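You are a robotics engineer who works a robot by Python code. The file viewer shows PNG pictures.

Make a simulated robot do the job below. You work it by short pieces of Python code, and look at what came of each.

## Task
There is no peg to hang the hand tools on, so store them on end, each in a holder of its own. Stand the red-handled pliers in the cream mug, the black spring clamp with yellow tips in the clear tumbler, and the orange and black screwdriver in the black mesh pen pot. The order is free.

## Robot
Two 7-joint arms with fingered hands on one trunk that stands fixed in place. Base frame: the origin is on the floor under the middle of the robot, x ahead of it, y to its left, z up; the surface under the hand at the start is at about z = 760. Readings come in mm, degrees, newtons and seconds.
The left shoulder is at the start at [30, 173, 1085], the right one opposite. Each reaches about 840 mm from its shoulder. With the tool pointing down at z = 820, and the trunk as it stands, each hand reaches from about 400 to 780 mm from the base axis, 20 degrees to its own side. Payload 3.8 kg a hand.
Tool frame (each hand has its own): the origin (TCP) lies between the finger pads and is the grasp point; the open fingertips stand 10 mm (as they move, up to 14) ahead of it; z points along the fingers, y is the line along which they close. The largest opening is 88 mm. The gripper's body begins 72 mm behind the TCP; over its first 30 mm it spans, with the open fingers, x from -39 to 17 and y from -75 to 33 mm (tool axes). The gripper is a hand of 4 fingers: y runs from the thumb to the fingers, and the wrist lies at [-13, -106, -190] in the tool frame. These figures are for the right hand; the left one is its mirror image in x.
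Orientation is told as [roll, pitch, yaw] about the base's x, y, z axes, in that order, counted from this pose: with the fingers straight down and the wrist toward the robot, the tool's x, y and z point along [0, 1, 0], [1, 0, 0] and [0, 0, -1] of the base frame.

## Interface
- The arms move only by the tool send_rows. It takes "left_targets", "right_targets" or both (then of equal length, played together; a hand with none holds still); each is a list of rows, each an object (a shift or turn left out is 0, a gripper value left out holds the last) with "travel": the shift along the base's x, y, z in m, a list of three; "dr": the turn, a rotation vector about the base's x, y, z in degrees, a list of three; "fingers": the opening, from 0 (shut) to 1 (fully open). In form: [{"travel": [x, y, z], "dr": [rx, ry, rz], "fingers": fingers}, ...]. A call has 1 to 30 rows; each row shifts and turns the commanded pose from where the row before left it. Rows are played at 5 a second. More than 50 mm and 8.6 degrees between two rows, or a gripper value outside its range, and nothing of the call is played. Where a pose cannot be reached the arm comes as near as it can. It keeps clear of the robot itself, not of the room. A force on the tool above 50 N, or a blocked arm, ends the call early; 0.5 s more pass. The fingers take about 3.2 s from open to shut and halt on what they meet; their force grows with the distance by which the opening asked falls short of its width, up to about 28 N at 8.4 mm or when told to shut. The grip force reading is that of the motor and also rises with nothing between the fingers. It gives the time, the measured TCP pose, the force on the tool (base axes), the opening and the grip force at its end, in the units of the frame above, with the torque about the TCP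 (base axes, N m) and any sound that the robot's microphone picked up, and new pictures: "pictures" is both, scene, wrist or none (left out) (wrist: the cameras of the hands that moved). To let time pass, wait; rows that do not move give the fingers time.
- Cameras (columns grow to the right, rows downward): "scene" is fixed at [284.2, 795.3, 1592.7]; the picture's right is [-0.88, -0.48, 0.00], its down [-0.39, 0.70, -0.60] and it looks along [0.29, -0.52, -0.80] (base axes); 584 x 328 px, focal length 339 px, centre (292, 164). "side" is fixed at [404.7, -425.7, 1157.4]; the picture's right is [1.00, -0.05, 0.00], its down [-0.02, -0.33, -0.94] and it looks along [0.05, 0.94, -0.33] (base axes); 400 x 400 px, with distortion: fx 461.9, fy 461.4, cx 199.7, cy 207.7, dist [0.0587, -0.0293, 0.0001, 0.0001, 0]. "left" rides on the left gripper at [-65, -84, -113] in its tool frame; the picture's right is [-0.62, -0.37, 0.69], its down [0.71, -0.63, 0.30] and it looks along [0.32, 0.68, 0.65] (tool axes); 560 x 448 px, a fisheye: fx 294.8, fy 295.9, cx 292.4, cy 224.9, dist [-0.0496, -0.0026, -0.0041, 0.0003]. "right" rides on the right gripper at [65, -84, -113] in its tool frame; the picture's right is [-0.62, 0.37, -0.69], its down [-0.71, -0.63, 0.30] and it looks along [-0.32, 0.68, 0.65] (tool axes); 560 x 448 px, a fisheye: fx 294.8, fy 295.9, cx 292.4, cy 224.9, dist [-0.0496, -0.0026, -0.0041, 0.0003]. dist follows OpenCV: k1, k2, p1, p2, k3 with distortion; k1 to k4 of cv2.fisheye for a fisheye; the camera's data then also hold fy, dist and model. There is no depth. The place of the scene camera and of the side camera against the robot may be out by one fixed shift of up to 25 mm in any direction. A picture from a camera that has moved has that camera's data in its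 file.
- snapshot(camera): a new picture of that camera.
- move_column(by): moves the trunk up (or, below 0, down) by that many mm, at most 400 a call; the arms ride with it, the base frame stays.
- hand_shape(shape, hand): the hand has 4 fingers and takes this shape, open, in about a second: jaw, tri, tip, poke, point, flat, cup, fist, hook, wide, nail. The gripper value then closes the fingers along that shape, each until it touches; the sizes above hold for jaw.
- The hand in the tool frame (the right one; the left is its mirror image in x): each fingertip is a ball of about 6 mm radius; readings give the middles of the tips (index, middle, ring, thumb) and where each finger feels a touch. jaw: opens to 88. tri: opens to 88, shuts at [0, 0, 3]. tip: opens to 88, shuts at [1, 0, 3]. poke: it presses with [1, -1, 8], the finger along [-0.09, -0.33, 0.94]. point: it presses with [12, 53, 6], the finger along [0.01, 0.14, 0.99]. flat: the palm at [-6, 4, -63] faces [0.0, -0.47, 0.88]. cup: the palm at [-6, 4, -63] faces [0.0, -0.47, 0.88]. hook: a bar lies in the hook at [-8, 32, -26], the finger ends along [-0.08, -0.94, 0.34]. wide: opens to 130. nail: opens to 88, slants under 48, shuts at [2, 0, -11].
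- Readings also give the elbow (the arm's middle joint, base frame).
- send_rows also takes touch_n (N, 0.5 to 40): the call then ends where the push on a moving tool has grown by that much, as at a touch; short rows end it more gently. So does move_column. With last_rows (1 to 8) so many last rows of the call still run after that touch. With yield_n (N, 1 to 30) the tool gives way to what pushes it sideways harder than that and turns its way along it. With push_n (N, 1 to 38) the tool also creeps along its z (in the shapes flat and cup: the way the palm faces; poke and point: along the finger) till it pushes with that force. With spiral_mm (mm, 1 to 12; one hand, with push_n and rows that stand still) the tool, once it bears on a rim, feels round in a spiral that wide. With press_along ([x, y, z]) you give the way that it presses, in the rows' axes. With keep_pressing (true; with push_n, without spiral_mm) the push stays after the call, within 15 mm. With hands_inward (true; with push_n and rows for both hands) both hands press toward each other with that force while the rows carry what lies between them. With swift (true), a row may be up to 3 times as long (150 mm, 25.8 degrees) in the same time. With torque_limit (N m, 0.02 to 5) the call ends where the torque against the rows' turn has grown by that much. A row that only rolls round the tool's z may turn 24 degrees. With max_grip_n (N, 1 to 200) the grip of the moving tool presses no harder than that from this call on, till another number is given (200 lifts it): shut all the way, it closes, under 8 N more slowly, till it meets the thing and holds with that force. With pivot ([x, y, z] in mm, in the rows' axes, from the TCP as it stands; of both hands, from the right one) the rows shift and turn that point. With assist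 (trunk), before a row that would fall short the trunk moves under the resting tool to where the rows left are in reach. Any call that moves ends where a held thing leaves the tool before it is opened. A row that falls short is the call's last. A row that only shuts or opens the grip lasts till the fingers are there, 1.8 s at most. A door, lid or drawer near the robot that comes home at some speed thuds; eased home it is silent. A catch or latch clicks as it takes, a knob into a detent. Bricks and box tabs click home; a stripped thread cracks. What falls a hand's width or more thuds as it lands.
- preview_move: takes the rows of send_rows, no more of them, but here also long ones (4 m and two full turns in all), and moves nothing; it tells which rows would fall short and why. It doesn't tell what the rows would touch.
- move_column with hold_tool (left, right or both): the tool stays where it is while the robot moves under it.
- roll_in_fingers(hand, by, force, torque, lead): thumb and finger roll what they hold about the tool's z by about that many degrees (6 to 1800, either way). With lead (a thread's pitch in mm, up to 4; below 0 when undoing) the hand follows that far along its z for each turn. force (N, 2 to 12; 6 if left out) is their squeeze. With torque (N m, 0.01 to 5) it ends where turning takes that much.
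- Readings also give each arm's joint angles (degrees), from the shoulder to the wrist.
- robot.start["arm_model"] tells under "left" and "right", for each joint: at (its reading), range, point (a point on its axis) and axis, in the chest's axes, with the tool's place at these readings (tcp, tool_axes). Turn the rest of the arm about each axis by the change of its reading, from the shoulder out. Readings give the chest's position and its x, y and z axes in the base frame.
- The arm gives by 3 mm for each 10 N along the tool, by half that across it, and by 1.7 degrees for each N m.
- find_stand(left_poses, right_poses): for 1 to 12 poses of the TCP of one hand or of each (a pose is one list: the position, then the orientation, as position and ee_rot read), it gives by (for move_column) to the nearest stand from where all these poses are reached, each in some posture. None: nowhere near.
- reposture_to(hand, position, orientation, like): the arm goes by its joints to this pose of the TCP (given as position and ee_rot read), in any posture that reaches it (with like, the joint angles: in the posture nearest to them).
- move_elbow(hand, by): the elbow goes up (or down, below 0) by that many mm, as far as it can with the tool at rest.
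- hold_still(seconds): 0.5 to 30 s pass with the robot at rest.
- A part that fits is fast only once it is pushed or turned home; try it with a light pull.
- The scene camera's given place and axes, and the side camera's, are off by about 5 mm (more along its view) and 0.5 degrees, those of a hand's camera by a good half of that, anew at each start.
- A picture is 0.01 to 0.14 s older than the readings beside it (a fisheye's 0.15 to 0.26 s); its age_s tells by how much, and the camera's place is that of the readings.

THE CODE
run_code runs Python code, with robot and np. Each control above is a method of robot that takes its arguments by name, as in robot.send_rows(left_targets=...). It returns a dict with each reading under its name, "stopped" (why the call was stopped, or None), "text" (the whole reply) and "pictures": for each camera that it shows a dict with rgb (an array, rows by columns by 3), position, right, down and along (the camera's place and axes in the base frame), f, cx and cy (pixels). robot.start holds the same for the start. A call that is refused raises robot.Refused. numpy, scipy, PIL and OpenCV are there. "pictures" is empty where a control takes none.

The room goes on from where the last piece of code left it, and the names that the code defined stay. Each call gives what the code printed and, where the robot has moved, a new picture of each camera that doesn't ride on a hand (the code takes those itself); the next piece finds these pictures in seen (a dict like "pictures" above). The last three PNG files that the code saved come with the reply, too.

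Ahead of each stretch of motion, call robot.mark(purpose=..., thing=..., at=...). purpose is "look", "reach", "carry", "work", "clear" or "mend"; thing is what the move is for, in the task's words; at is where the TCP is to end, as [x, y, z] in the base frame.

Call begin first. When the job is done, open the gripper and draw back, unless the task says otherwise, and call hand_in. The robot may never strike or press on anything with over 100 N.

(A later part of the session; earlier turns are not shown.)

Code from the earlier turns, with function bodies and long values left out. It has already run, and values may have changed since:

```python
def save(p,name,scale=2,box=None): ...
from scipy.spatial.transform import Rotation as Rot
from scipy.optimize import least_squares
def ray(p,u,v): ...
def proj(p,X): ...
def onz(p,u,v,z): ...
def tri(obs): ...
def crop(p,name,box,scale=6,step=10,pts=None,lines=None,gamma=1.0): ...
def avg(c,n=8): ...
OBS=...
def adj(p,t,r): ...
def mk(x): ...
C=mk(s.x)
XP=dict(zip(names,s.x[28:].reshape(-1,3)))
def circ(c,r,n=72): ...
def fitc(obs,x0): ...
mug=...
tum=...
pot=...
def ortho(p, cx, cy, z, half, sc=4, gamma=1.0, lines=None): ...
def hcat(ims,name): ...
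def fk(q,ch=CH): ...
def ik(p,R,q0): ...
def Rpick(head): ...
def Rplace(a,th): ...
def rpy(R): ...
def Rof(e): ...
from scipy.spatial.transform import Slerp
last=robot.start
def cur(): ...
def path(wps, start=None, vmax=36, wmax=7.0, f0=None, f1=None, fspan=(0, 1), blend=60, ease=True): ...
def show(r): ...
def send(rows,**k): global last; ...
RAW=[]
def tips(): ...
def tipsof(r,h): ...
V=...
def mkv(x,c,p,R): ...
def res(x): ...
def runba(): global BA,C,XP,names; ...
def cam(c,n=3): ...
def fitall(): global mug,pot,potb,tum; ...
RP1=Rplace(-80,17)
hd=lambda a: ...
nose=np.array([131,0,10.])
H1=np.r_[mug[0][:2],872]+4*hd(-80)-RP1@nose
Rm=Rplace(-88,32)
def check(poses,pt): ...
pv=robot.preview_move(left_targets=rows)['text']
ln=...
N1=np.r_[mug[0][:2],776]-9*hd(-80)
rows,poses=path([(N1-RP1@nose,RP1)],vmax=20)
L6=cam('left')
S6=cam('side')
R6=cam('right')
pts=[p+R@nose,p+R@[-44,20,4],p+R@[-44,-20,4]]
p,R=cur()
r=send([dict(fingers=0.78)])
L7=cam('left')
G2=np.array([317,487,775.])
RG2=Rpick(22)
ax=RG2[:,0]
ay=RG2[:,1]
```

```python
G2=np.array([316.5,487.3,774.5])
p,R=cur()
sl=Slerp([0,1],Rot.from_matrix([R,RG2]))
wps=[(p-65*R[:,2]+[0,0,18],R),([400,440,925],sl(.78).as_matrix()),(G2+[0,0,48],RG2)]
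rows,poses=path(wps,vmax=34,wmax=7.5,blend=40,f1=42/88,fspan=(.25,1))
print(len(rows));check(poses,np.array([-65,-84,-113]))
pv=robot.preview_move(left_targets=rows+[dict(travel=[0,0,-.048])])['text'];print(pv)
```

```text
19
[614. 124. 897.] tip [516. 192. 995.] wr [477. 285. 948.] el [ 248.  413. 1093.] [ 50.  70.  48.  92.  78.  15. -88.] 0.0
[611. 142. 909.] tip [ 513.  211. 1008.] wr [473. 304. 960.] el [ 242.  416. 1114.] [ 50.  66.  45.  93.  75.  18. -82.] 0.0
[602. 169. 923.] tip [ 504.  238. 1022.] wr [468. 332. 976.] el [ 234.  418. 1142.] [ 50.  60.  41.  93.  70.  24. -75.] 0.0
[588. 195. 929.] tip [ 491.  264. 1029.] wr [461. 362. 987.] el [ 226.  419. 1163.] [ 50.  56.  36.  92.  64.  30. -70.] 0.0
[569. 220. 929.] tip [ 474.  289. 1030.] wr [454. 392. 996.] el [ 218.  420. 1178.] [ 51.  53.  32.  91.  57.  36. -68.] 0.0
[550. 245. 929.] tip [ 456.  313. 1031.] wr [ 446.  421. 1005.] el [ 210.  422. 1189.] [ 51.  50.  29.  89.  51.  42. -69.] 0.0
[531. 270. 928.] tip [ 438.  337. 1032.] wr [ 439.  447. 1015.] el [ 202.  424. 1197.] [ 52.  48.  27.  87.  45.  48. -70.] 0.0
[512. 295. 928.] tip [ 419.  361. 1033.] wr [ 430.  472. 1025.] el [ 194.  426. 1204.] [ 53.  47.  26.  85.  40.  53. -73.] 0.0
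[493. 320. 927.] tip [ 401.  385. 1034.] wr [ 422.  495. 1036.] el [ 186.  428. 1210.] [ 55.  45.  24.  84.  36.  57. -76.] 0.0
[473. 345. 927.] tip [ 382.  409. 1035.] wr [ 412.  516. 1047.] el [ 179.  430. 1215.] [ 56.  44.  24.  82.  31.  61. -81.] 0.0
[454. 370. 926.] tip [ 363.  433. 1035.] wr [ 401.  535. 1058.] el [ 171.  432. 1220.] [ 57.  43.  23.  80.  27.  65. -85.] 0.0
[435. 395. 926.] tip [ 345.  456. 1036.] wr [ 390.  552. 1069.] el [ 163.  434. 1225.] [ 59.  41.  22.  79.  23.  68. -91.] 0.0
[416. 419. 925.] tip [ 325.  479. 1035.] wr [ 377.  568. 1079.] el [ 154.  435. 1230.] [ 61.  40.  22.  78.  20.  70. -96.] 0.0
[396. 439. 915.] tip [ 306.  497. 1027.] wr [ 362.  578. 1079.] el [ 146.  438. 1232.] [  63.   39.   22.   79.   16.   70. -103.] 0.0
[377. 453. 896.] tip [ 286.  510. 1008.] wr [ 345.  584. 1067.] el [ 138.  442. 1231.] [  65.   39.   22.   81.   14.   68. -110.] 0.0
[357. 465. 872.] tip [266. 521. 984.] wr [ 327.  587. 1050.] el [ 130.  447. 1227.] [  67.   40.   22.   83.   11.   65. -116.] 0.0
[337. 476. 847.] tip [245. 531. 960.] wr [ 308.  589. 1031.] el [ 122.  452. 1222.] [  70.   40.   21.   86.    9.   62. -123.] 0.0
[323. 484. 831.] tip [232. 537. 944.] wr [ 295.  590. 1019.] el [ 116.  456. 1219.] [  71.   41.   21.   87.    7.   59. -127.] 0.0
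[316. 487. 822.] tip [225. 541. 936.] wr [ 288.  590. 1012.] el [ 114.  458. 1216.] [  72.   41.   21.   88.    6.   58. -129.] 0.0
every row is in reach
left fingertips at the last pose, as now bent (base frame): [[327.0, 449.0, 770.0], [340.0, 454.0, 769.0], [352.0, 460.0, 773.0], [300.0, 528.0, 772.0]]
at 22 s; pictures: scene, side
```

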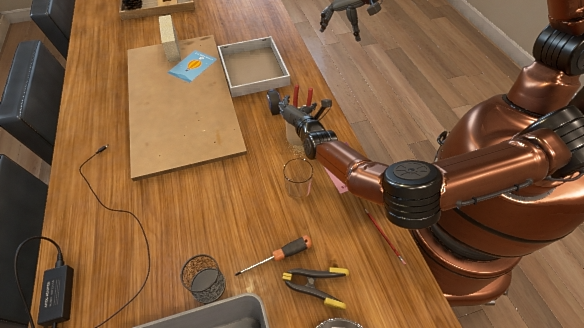

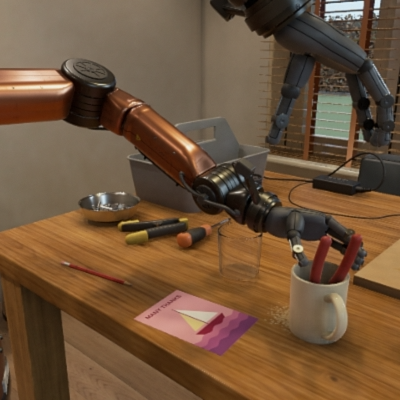

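```python
robot.mark(purpose='reach',thing='black spring clamp with yellow tips',at=G2.tolist())
r=send(rows)
L8=cam('left');S8=cam('side');Sc8=cam('scene')
crop(L8,'l.png',(0,0,560,448),2.2,20,pts=list(tips())+[XP['cpiv'],XP['cjaw'],XP['sdhole'],XP['D'],XP['C']],lines=[circ(tum[0][:3],tum[0][3]),circ(pot[0][:3],pot[0][3])])
ortho(L8,350,535,772,95,4,lines=[[G2-25*ax,G2+25*ax],[G2-21*ay,G2+21*ay]]).save('o1.png')
crop(S8,'s.png',(60,140,260,280),5,pts=tips())
```

```text
time: 25.8
left_position: [315.1, 487.8, 821.1]
left_ee_rot: [0.0, 0.2, -67.9]
left_wrist_force: [0.3, 0.0, -0.3]
left_torque: [0.02, -0.01, 0.0]
left_opening: 41.7
left_finger_force: 0.0
left_shape: jaw
left_fingertips: [[-5.2, 26.6, 2.7], [9.2, 27.5, 3.9], [23.2, 27.3, 0.0], [0.1, -28.1, 1.8]]
left_joint angles: [72.9, 41.1, 21.9, 88.2, 5.7, 57.5, -129.1]
left_elbow: [111.5, 457.0, 1215.8]
left joints allow a turn about the tool's z of: [110.0, -360.0]
chest position: [-0.9, 0.4, 1084.6]
at 26 s; pictures: scene, side, l.png, o1.png, s.png
```

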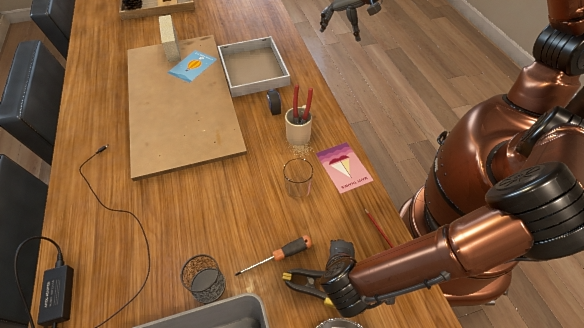

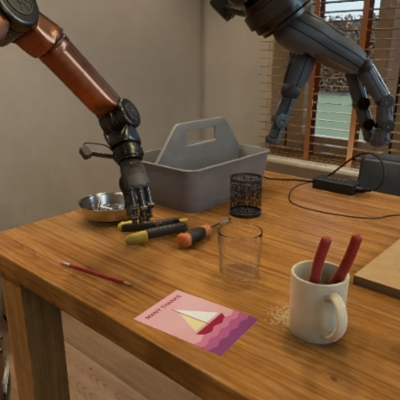

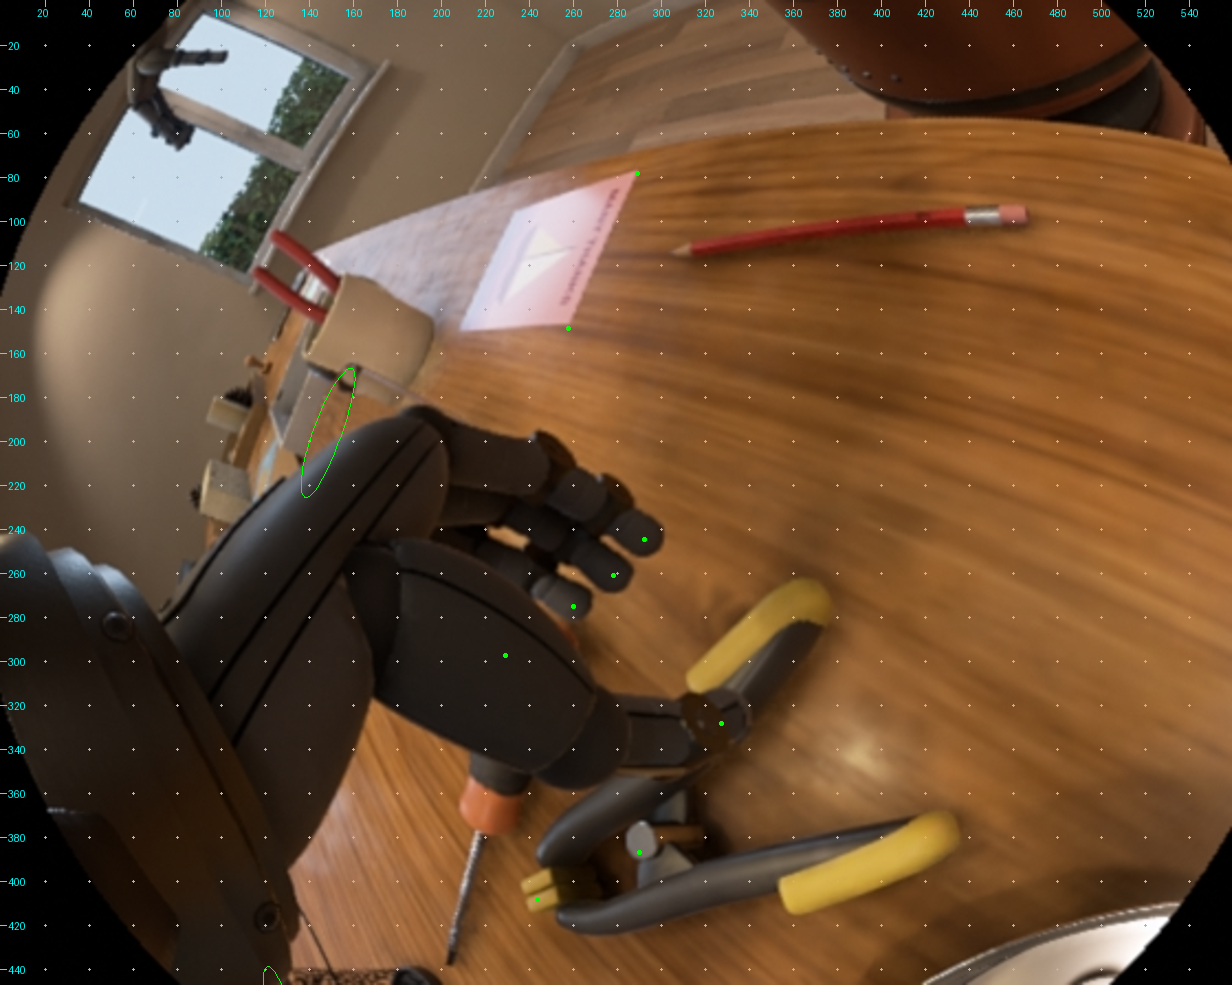

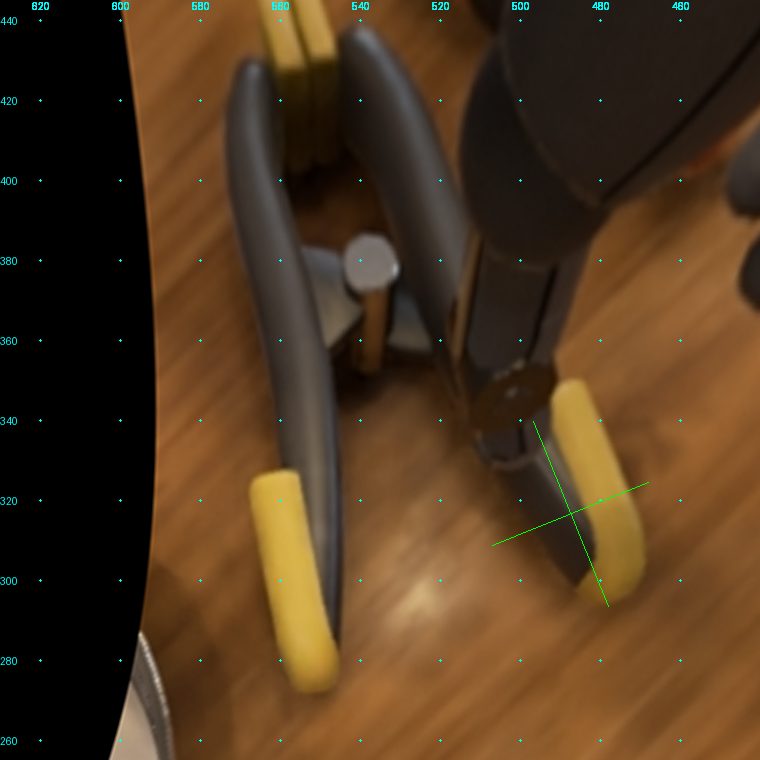

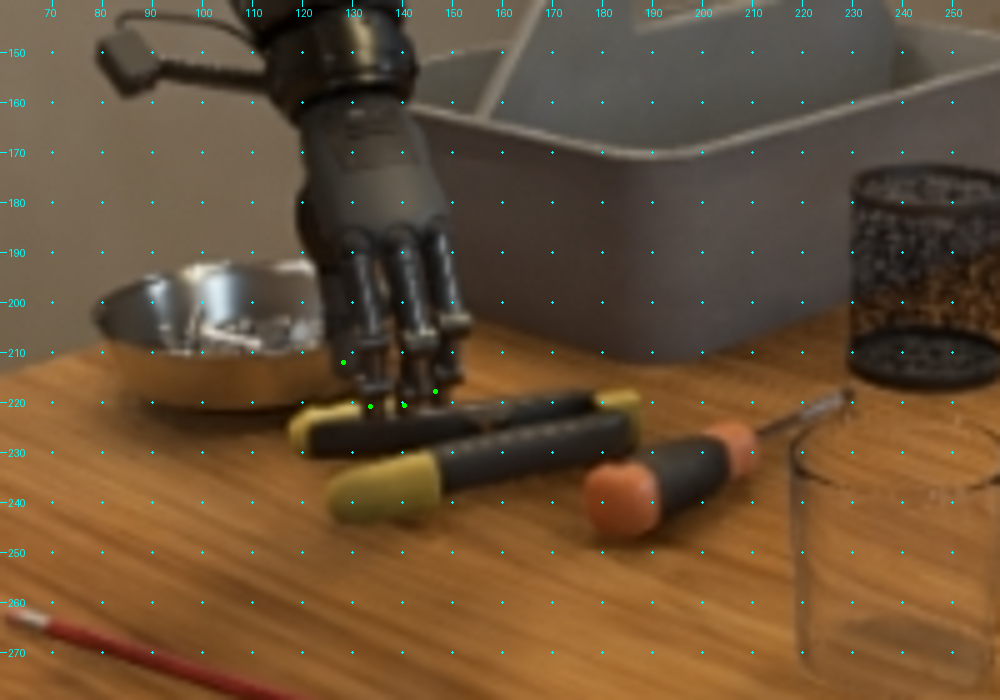

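```python
V['l8']=('left',RAW[-3][1],RAW[-3][2][1]);assert RAW[-3][0]=='left'
OBS['cpiv']['l8']=(291,380.7);OBS['cjaw']['l8']=(244.7,403.7);OBS['D']['l8']=(258,146.5);OBS['C']['l8']=(289.5,76.8);OBS['sdtip']['l8']=(204,438);OBS['pend']['l8']=(466.5,97.3);OBS['A']['l8']=(207.8,149.7)
ZT=(760.2,.7);XP0=dict(XP);runba();fitall()
for n in ['cpiv','cjaw','sdtip','sdhole','pn']: print(n,XP[n].round(1),(XP[n]-XP0[n]).round(1))
G2=np.array([317,484.8,774.5])
robot.mark(purpose='reach',thing='black spring clamp with yellow tips',at=G2.tolist())
rows,_=path([(G2+[0,0,25],RG2),(G2,RG2)],vmax=16,blend=8)
r=send(rows)
if not r['stopped'] and 'left_touch' not in r['text']:
    r=send([dict(fingers=0.0),dict(),dict()])
L9=cam('left');print(tips().round(1));pose9=cur()
crop(L9,'l.png',(150,180,450,448),4,20,pts=list(tips())+[XP['cpiv'],XP['cjaw']])
```

```text
40.846640502819895 [[-1.64  0.45 -4.04  0.32 -0.28 -0.47]
 [ 1.47 -2.49  3.7   0.16 -0.08 -0.15]
 [-2.19 -0.37  0.96  0.19 -0.14  0.13]
 [-5.05  4.05  2.88 -0.12 -0.58  0.17]] [ -1.3 -16.   -2.7 760.3]
[609.  140.5 855.2  40.1] [517.8 315.2 851.2  38.9] [581.6 658.  854.   41.8] [582.1 658.3 762.6  41.3]
cpiv [366.3 539.2 784.4] [-2.7 -1.9  0.5]
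cjaw [422.1 556.4 784.3] [-2.2 -1.3 -0.2]
sdtip [538.2 608.2 764.5] [-2.1 -0.7 -0.8]
sdhole [420.7 459.  791.6] [-2.1 -1.1  0.3]
pn [697.3 487.7 769.8] [-1.5 -0.3 -0.7]
time: 27.2
left_position: [316.8, 485.2, 773.6]
left_ee_rot: [0.0, 0.2, -67.9]
left_wrist_force: [0.3, -0.5, -0.3]
left_torque: [-0.02, -0.01, -0.03]
left_opening: 41.7
left_finger_force: 0.0
left_shape: jaw
left_fingertips: [[-5.2, 26.6, 2.7], [9.2, 27.5, 3.9], [23.2, 27.3, 0.0], [0.1, -28.1, 1.8]]
left_joint angles: [72.4, 47.5, 20.9, 85.7, 4.4, 54.0, -130.4]
left_elbow: [121.6, 468.4, 1182.6]
left joints allow a turn about the tool's z of: [110.0, -360.0]
chest position: [-0.9, 0.4, 1084.6]
time: 29.6
left_position: [317.0, 485.1, 773.9]
left_ee_rot: [-0.1, 0.1, -67.9]
left_wrist_force: [0.0, 0.0, -0.3]
left_mean force: [0.11, -0.07, 0.08]
left_torque: [-0.03, -0.02, 0.0]
left_opening: 6.0
left_finger_force: 28.3
left_shape: jaw
left_fingertips: [[-6.8, 8.7, 2.8], [9.1, 7.6, 3.0], [21.4, 4.0, -0.1], [-2.6, -12.4, 1.1]]
left_touch: [[-6.0, 5.4, 3.0], [8.3, 3.0, 3.0], [22.0, 0.4, -0.5], [-1.6, -9.2, 2.1]]
left_joint angles: [72.4, 47.5, 20.9, 85.6, 4.5, 54.1, -130.3]
left_elbow: [121.6, 468.4, 1182.6]
left joints allow a turn about the tool's z of: [110.0, -360.0]
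chest position: [-0.9, 0.4, 1084.6]
[[314.  474.5 771.1]
 [328.3 481.5 770.9]
 [338.3 489.4 774. ]
 [309.9 495.6 772.8]]
at 30 s; pictures: scene, side, l.png
```

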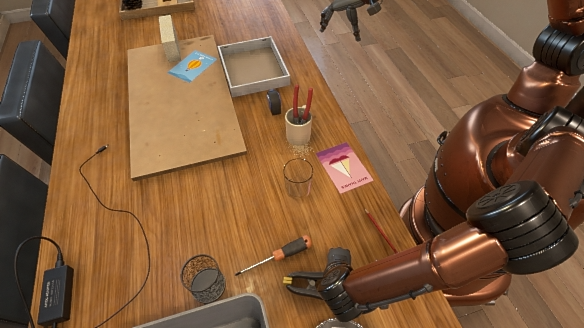

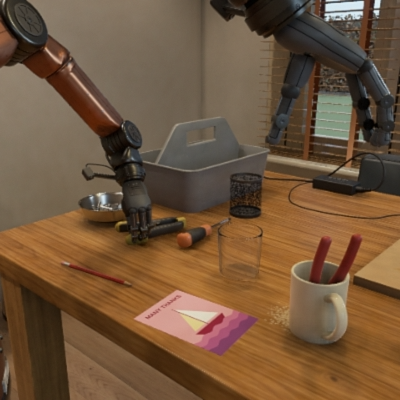

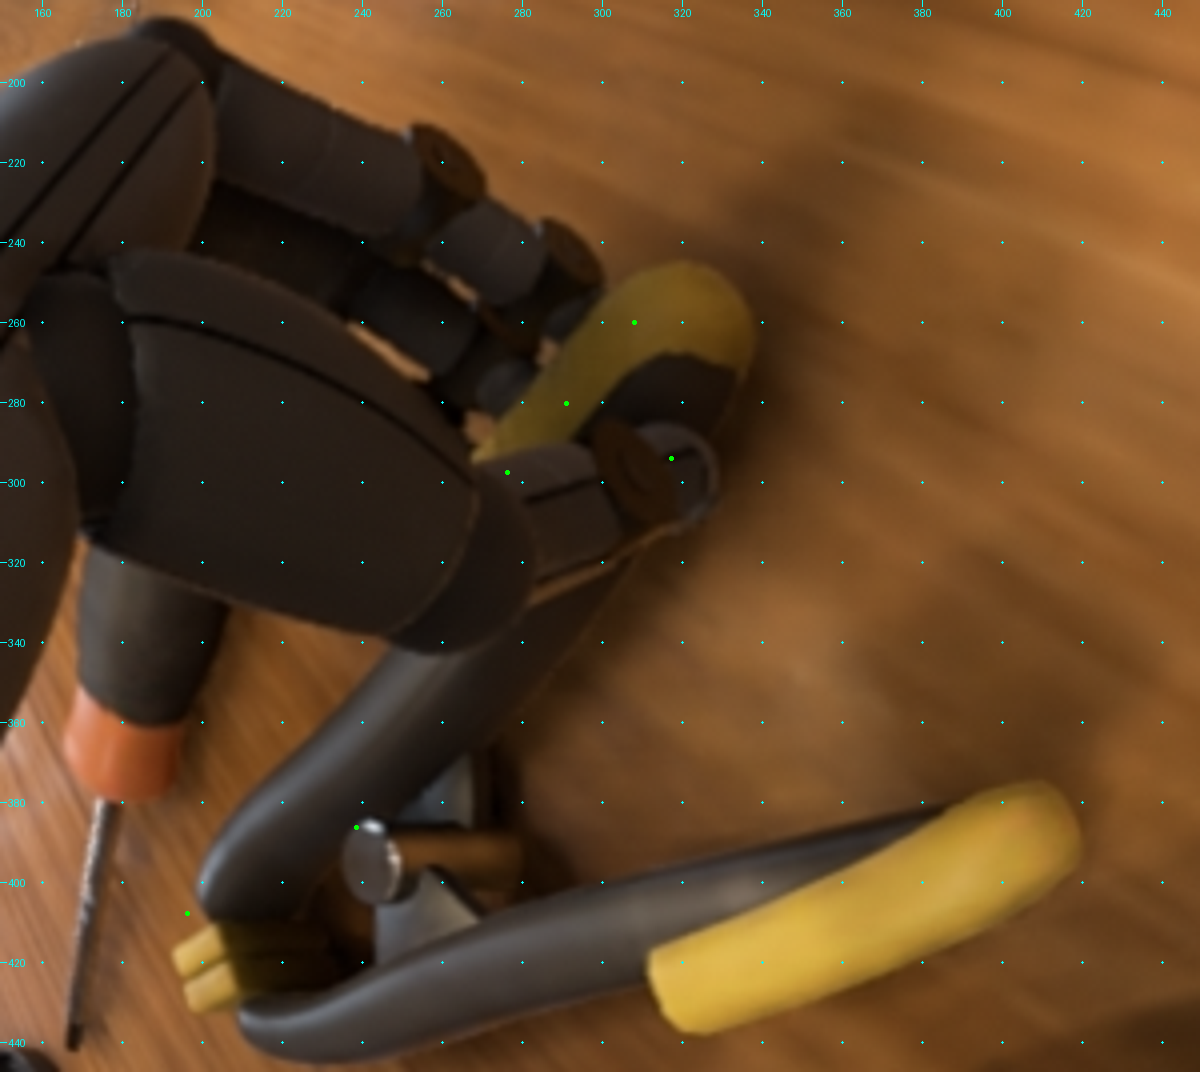

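```python
a_=onz(L9,242,394.5,784.3);b_=onz(L9,201,421.5,784.3);u=(b_-a_)/np.linalg.norm(b_-a_);hc=np.degrees(np.arctan2(u[1],u[0]));print(a_,b_,hc)
p,R=cur()
Rc=Rpick(hc);tipw=np.r_[(b_+10*u)[:2],772.3]
Rhc=R.T@Rc;thc=R.T@(tipw-p);print(thc)
CM=np.array([[-10,0,-12],[-10-np.linalg.norm(b_-a_),0,-12],[0,0,0],[-153,39,0],[-153,-39,0]])
def cpts():
    p,R=cur();return [p+R@(thc+Rhc@m) for m in CM]
A2=-85
RP2=Rplace(A2,11)@Rhc.T
E2=np.r_[tum[0][:2],766]-6*hd(A2)-RP2@thc;print(E2)
robot.mark(purpose='carry',thing='black spring clamp with yellow tips',at=E2.tolist())
sl=Slerp([0,1],Rot.from_matrix([R,RP2]))
rows,poses=path([(p+[0,-2,25],R),(p+[8,-16,75],sl(.09).as_matrix())],vmax=18,wmax=5,blend=15)
check(poses,thc)
r=send(rows)
L10=cam('left')
crop(L10,'l.png',(150,180,450,448),4,20,pts=cpts())
```

```text
[364.05602493 544.31142389 784.3       ] [417.42202451 566.88942905 784.3       ] 22.932175350939552
[133.81669871 -38.14143181   1.43301996]
[555.43354341 300.35817728 898.19071085]
[317. 485. 779.] tip [427. 570. 777.] wr [289. 587. 969.] el [ 119.  468. 1185.] [  72.   47.   21.   86.    5.   54. -130.] 0.0
[317. 484. 789.] tip [427. 570. 788.] wr [289. 587. 979.] el [ 118.  466. 1193.] [  72.   46.   21.   87.    5.   55. -130.] 0.0
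[318. 481. 805.] tip [427. 568. 800.] wr [291. 587. 993.] el [ 116.  463. 1203.] [  72.   44.   21.   87.    6.   56. -128.] 0.0
[320. 477. 819.] tip [426. 567. 811.] wr [ 294.  588. 1005.] el [ 116.  460. 1210.] [  72.   42.   22.   87.    7.   59. -126.] 0.0
[323. 473. 834.] tip [426. 565. 820.] wr [ 297.  589. 1017.] el [ 116.  457. 1216.] [  72.   41.   22.   87.    8.   61. -123.] 0.0
[324. 470. 844.] tip [426. 564. 827.] wr [ 298.  590. 1024.] el [ 116.  455. 1221.] [  71.   40.   22.   87.    9.   63. -122.] 0.0
[325. 469. 849.] tip [425. 564. 830.] wr [ 299.  590. 1028.] el [ 116.  454. 1223.] [  71.   40.   22.   87.    9.   63. -121.] 0.0
time: 31.3
left_position: [324.9, 469.2, 849.0]
left_ee_rot: [-6.4, -4.3, -62.8]
left_wrist_force: [0.8, 0.2, -0.7]
left_torque: [-0.04, 0.03, 0.02]
left_opening: 4.7
left_finger_force: 28.0
left_shape: jaw
left_fingertips: [[-4.5, 8.2, 3.4], [7.2, 6.7, 3.7], [21.9, 3.3, -1.5], [-2.0, -11.2, 1.9]]
left_touch: [[-4.6, 6.5, 3.0], [7.9, 4.4, 3.9], [21.3, 1.0, 2.8], [-1.0, -8.3, 2.4]]
left_joint angles: [71.4, 40.1, 22.1, 86.4, 9.2, 64.0, -121.0]
left_elbow: [116.8, 452.3, 1221.6]
left joints allow a turn about the tool's z of: [110.0, -360.0]
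chest position: [-0.8, 0.4, 1084.6]
at 31 s; pictures: scene, side, l.png
```

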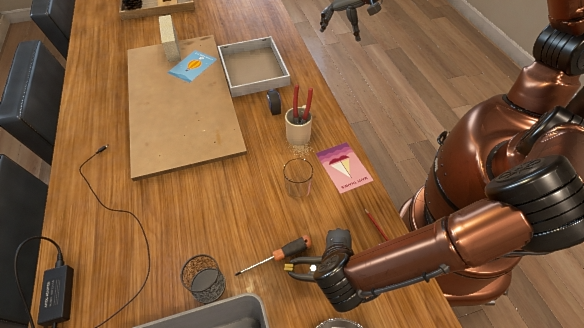

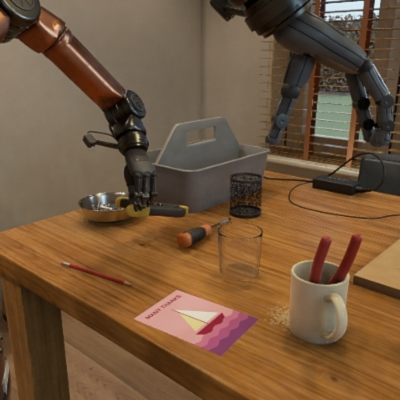

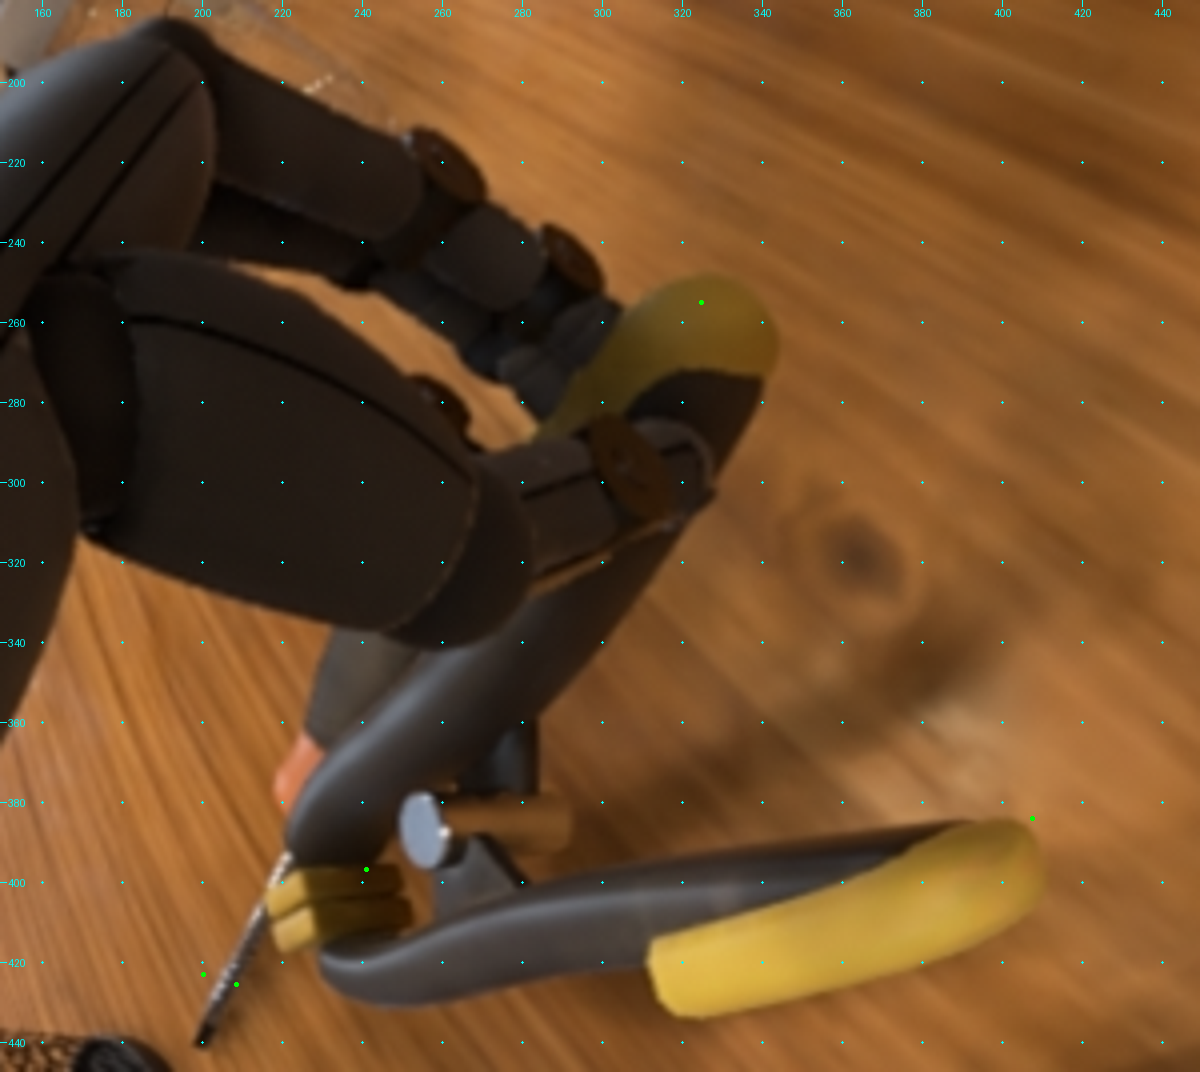

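```python
L11=cam('left',1);S11=cam('side',1);Sc11=cam('scene',1)
crop(L11,'l.png',(150,180,450,448),4,20,pts=cpts())
crop(S11,'s.png',(100,170,210,240),10,pts=cpts())
crop(Sc11,'sc.png',(270,220,370,300),10,pts=cpts())
```

```text
at 31 s; pictures: l.png, s.png, sc.png
```

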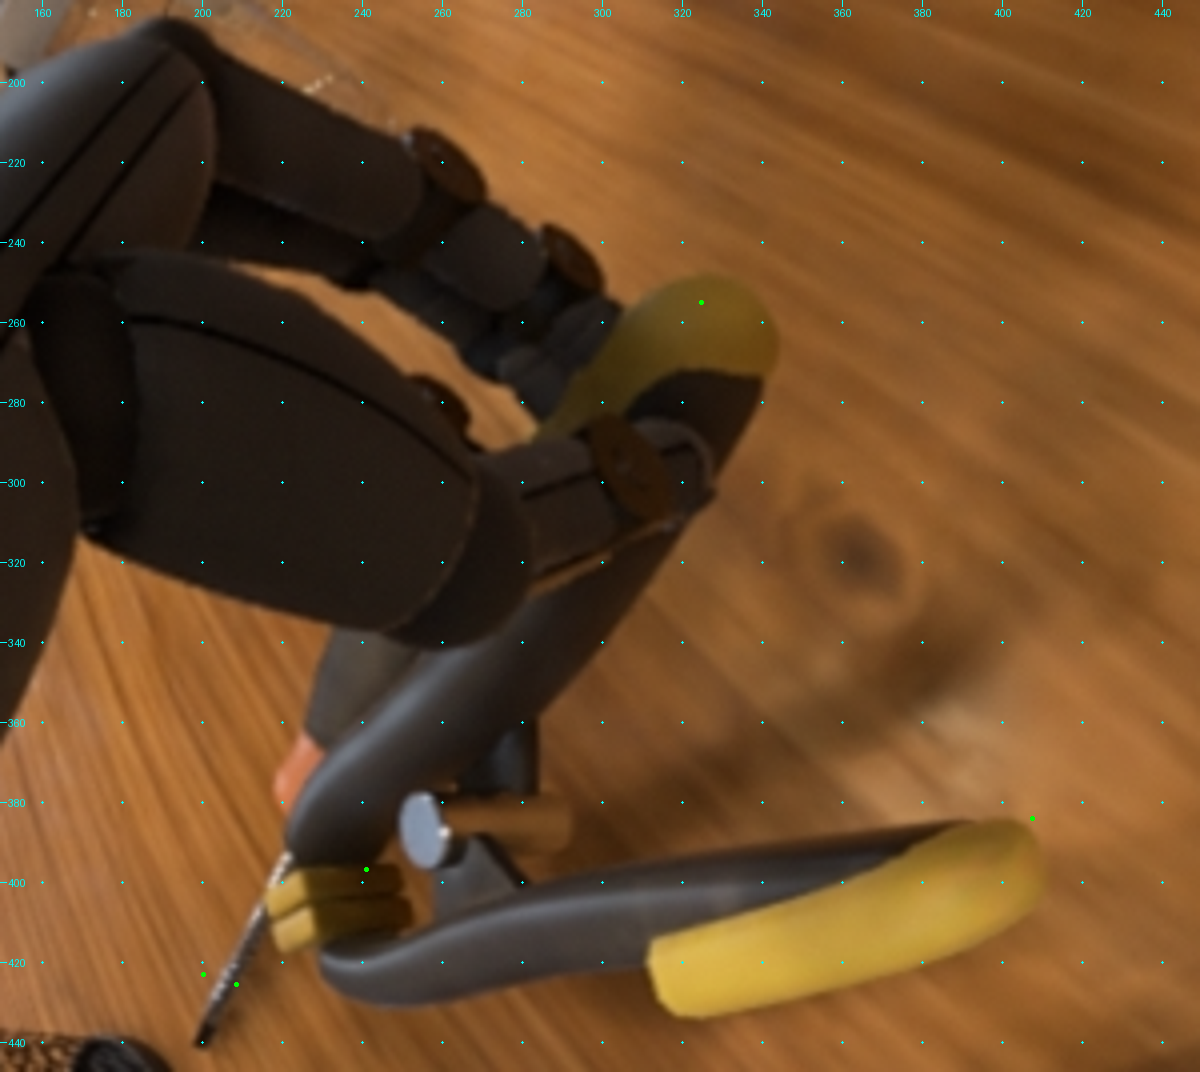

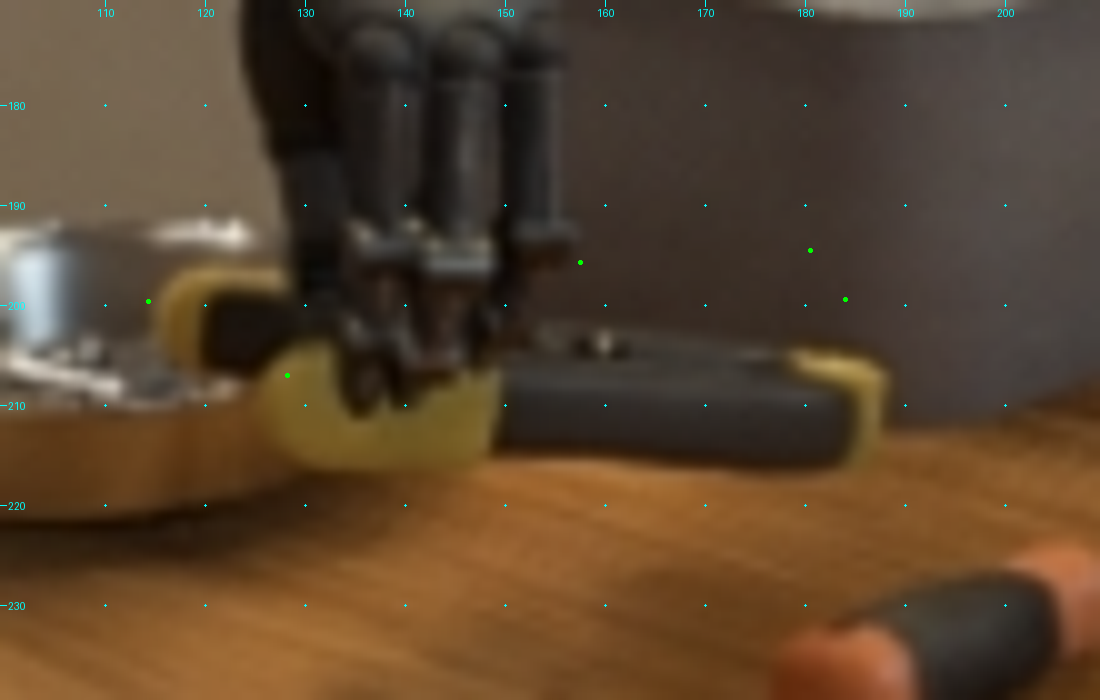

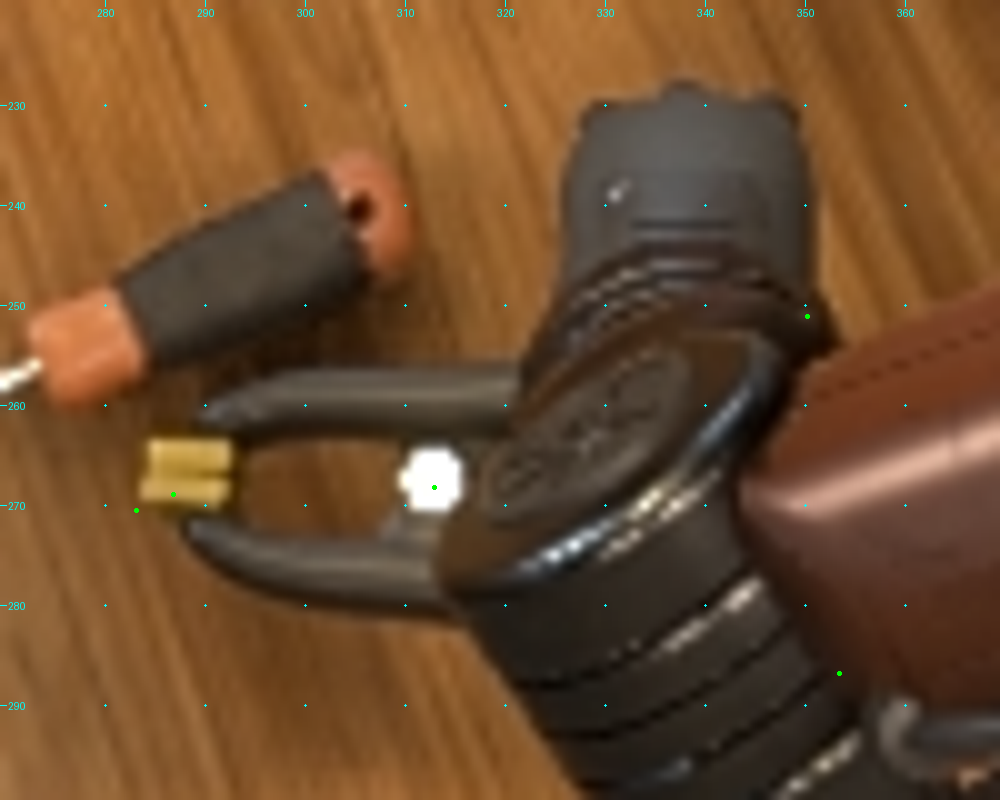

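```python
def tomodel(X): return Rc.T@(X-tipw)
MP={'jaw':CM[0],'piv':CM[1],'slv':tomodel(onz(L9,315,428,783)),'arc':tomodel(onz(L9,321,267.5,774)),'fend':tomodel(onz(L9,403,391,773)),'nend':tomodel(onz(L9,320,263,773))}
print({k:v.round(1) for k,v in MP.items()})
def fitpose(obs):
    p,R=cur()
    def f(x):
        Rr=Rot.from_rotvec(x[3:]).as_matrix()@Rhc
        return np.concatenate([(proj(c,p+R@(thc+x[:3]+Rr@(MP[k] if isinstance(k,str) else np.array(k))))-uv)/sg for c,k,uv,sg in obs])
    s=least_squares(f,np.zeros(6));print(s.fun.round(1))
    return thc+s.x[:3],Rot.from_rotvec(s.x[3:]).as_matrix()@Rhc
t2,R2=fitpose([(L11,'jaw',(222.5,407),1),(L11,'piv',(255.3,387),1),(L11,'slv',(315,423.5),1.5),(L11,'arc',(328,271.5),3),(L11,'fend',(395,400),2),(L11,'nend',(326.5,265.5),2),(Sc11,'jaw',(288.2,266.7),.6),(Sc11,'piv',(312.7,267.3),.6),(S11,'jaw',(183,205.7),.7),(S11,'piv',(160,202.7),1)])
print(t2.round(1),np.degrees(Rot.from_matrix(R2).as_rotvec()).round(1))
print('tips in clamp frame',np.array([R2.T@(np.array(t)-t2) for t in last['left_fingertips']]).round(1))
```

```text
{'jaw': array([-10.,   0., -12.]), 'piv': array([-67.9,   0. , -12. ]), 'slv': array([-106.7,  -36.8,  -10.7]), 'arc': array([-146.8,   32.9,   -1.7]), 'fend': array([-148.5,  -41.7,   -0.7]), 'nend': array([-147.2,   36.1,   -0.7])}
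[-0.2  0.8  0.6 -0.5  0.   0.8 -0.3 -0.4 -0.   0.   0.  -0.1 -0.4 -0.7
 -0.2 -0.8 -0.1  0.2 -0.6  0.3]
[132.8 -25.1  26.6] [ 0.8 -8.5  4.4]
tips in clamp frame [[-136.3   43.7   -3.5]
 [-124.8   41.3   -4.8]
 [-111.3   36.7  -12.1]
 [-135.5   24.1   -4.9]]
at 31 s; pictures: none, as the robot has not moved
```

```python
thc,Rhc=t2,R2
RP2=Rplace(A2,11)@Rhc.T
H2=np.r_[tum[0][:2],874]+3*hd(A2)-RP2@thc
E2=np.r_[tum[0][:2],766]-6*hd(A2)-RP2@thc
robot.mark(purpose='carry',thing='black spring clamp with yellow tips',at=E2.tolist())
p,R=cur();sl=Slerp([0,1],Rot.from_matrix([R,RP2]))
rows,poses=path([([455,365,990],sl(.72).as_matrix()),(H2,RP2)],vmax=26,wmax=6.5)
check(poses,thc)
pv=robot.preview_move(left_targets=rows)['text'];print(pv)
if pv.startswith('every row'):
    r=send(rows)
    L12=cam('left');S12=cam('side');Sc12=cam('scene')
    ln=[circ(tum[0][:3],tum[0][3])]
    crop(L12,'l.png',(130,180,450,448),4,20,pts=cpts(),lines=ln)
    crop(S12,'s.png',(170,100,320,290),6,pts=cpts(),lines=ln)
    crop(Sc12,'sc.png',(250,90,350,210),8,pts=cpts(),lines=ln)
```

```text
[329. 466. 854.] tip [431. 546. 807.] wr [ 304.  591. 1030.] el [ 119.  454. 1221.] [  71.   40.   22.   86.   10.   65. -119.] 0.0
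[338. 459. 863.] tip [434. 542. 809.] wr [ 311.  591. 1034.] el [ 123.  453. 1221.] [  70.   41.   22.   85.   12.   67. -115.] 0.0
[350. 449. 876.] tip [437. 535. 813.] wr [ 322.  590. 1039.] el [ 128.  451. 1221.] [  68.   41.   22.   83.   14.   69. -109.] 0.0
[363. 439. 890.] tip [440. 526. 817.] wr [ 331.  589. 1045.] el [ 133.  449. 1221.] [  67.   41.   22.   82.   17.   70. -103.] 0.0
[376. 429. 904.] tip [443. 516. 821.] wr [ 339.  586. 1049.] el [ 137.  447. 1221.] [ 66.  41.  22.  81.  20.  72. -96.] 0.0
[388. 419. 918.] tip [445. 504. 826.] wr [ 346.  583. 1054.] el [ 140.  445. 1223.] [ 65.  41.  22.  81.  23.  72. -91.] 0.0
[401. 408. 931.] tip [446. 492. 831.] wr [ 352.  579. 1058.] el [ 143.  443. 1225.] [ 64.  41.  22.  81.  26.  72. -85.] 0.0
[413. 398. 945.] tip [448. 477. 838.] wr [ 358.  573. 1063.] el [ 145.  441. 1227.] [ 63.  40.  22.  81.  30.  72. -79.] 0.0
[426. 388. 959.] tip [450. 462. 845.] wr [ 363.  566. 1067.] el [ 147.  438. 1231.] [ 63.  40.  22.  82.  33.  71. -74.] 0.0
[440. 377. 971.] tip [453. 445. 851.] wr [ 368.  557. 1070.] el [ 149.  435. 1234.] [ 62.  39.  23.  83.  36.  69. -69.] 0.0
[455. 366. 981.] tip [458. 426. 857.] wr [ 375.  546. 1072.] el [ 152.  432. 1237.] [ 61.  39.  23.  84.  40.  67. -64.] 0.0
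[473. 353. 989.] tip [466. 405. 862.] wr [ 383.  534. 1073.] el [ 157.  429. 1238.] [ 59.  39.  23.  85.  43.  64. -59.] 0.0
[492. 340. 995.] tip [477. 383. 865.] wr [ 394.  519. 1072.] el [ 163.  426. 1238.] [ 58.  39.  24.  86.  46.  61. -55.] 0.0
[512. 326. 999.] tip [490. 360. 868.] wr [ 406.  502. 1069.] el [ 170.  423. 1236.] [ 56.  40.  24.  86.  49.  57. -52.] 0.0
[ 534.  312. 1003.] tip [504. 336. 870.] wr [ 419.  485. 1067.] el [ 179.  419. 1234.] [ 54.  40.  25.  87.  52.  53. -48.] 0.0
[ 548.  302. 1005.] tip [513. 320. 873.] wr [ 427.  473. 1066.] el [ 184.  417. 1233.] [ 52.  41.  25.  87.  55.  50. -46.] 0.0
[ 555.  297. 1006.] tip [518. 312. 874.] wr [ 431.  466. 1065.] el [ 187.  415. 1232.] [ 52.  41.  25.  87.  56.  49. -45.] 0.0
every row is in reach
left fingertips at the last pose, as now bent (base frame): [[565.0, 294.0, 1010.0], [562.0, 297.0, 997.0], [557.0, 306.0, 986.0], [546.0, 294.0, 1009.0]]
time: 35.2
left_position: [554.7, 298.1, 1006.6]
left_ee_rot: [-70.0, 4.4, 7.0]
left_wrist_force: [-0.1, 0.4, -2.1]
left_torque: [0.02, -0.04, -0.01]
left_opening: 2.8
left_finger_force: 27.9
left_shape: jaw
left_fingertips: [[-5.9, 5.9, 3.3], [10.7, 6.7, 3.1], [23.1, 3.7, -0.6], [0.6, -12.8, 1.7]]
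left_touch: [[-5.2, 4.7, 3.1], [11.1, 2.8, 3.1], [24.5, 0.6, 3.8], [1.5, -8.7, 2.1]]
left_joint angles: [51.5, 40.8, 24.9, 87.5, 55.5, 49.0, -44.5]
left_elbow: [189.3, 414.0, 1231.9]
left joints allow a turn about the tool's z of: [90.0, -110.0]
chest position: [-0.9, 0.4, 1084.6]
at 35 s; pictures: scene, side, l.png, s.png, sc.png
```

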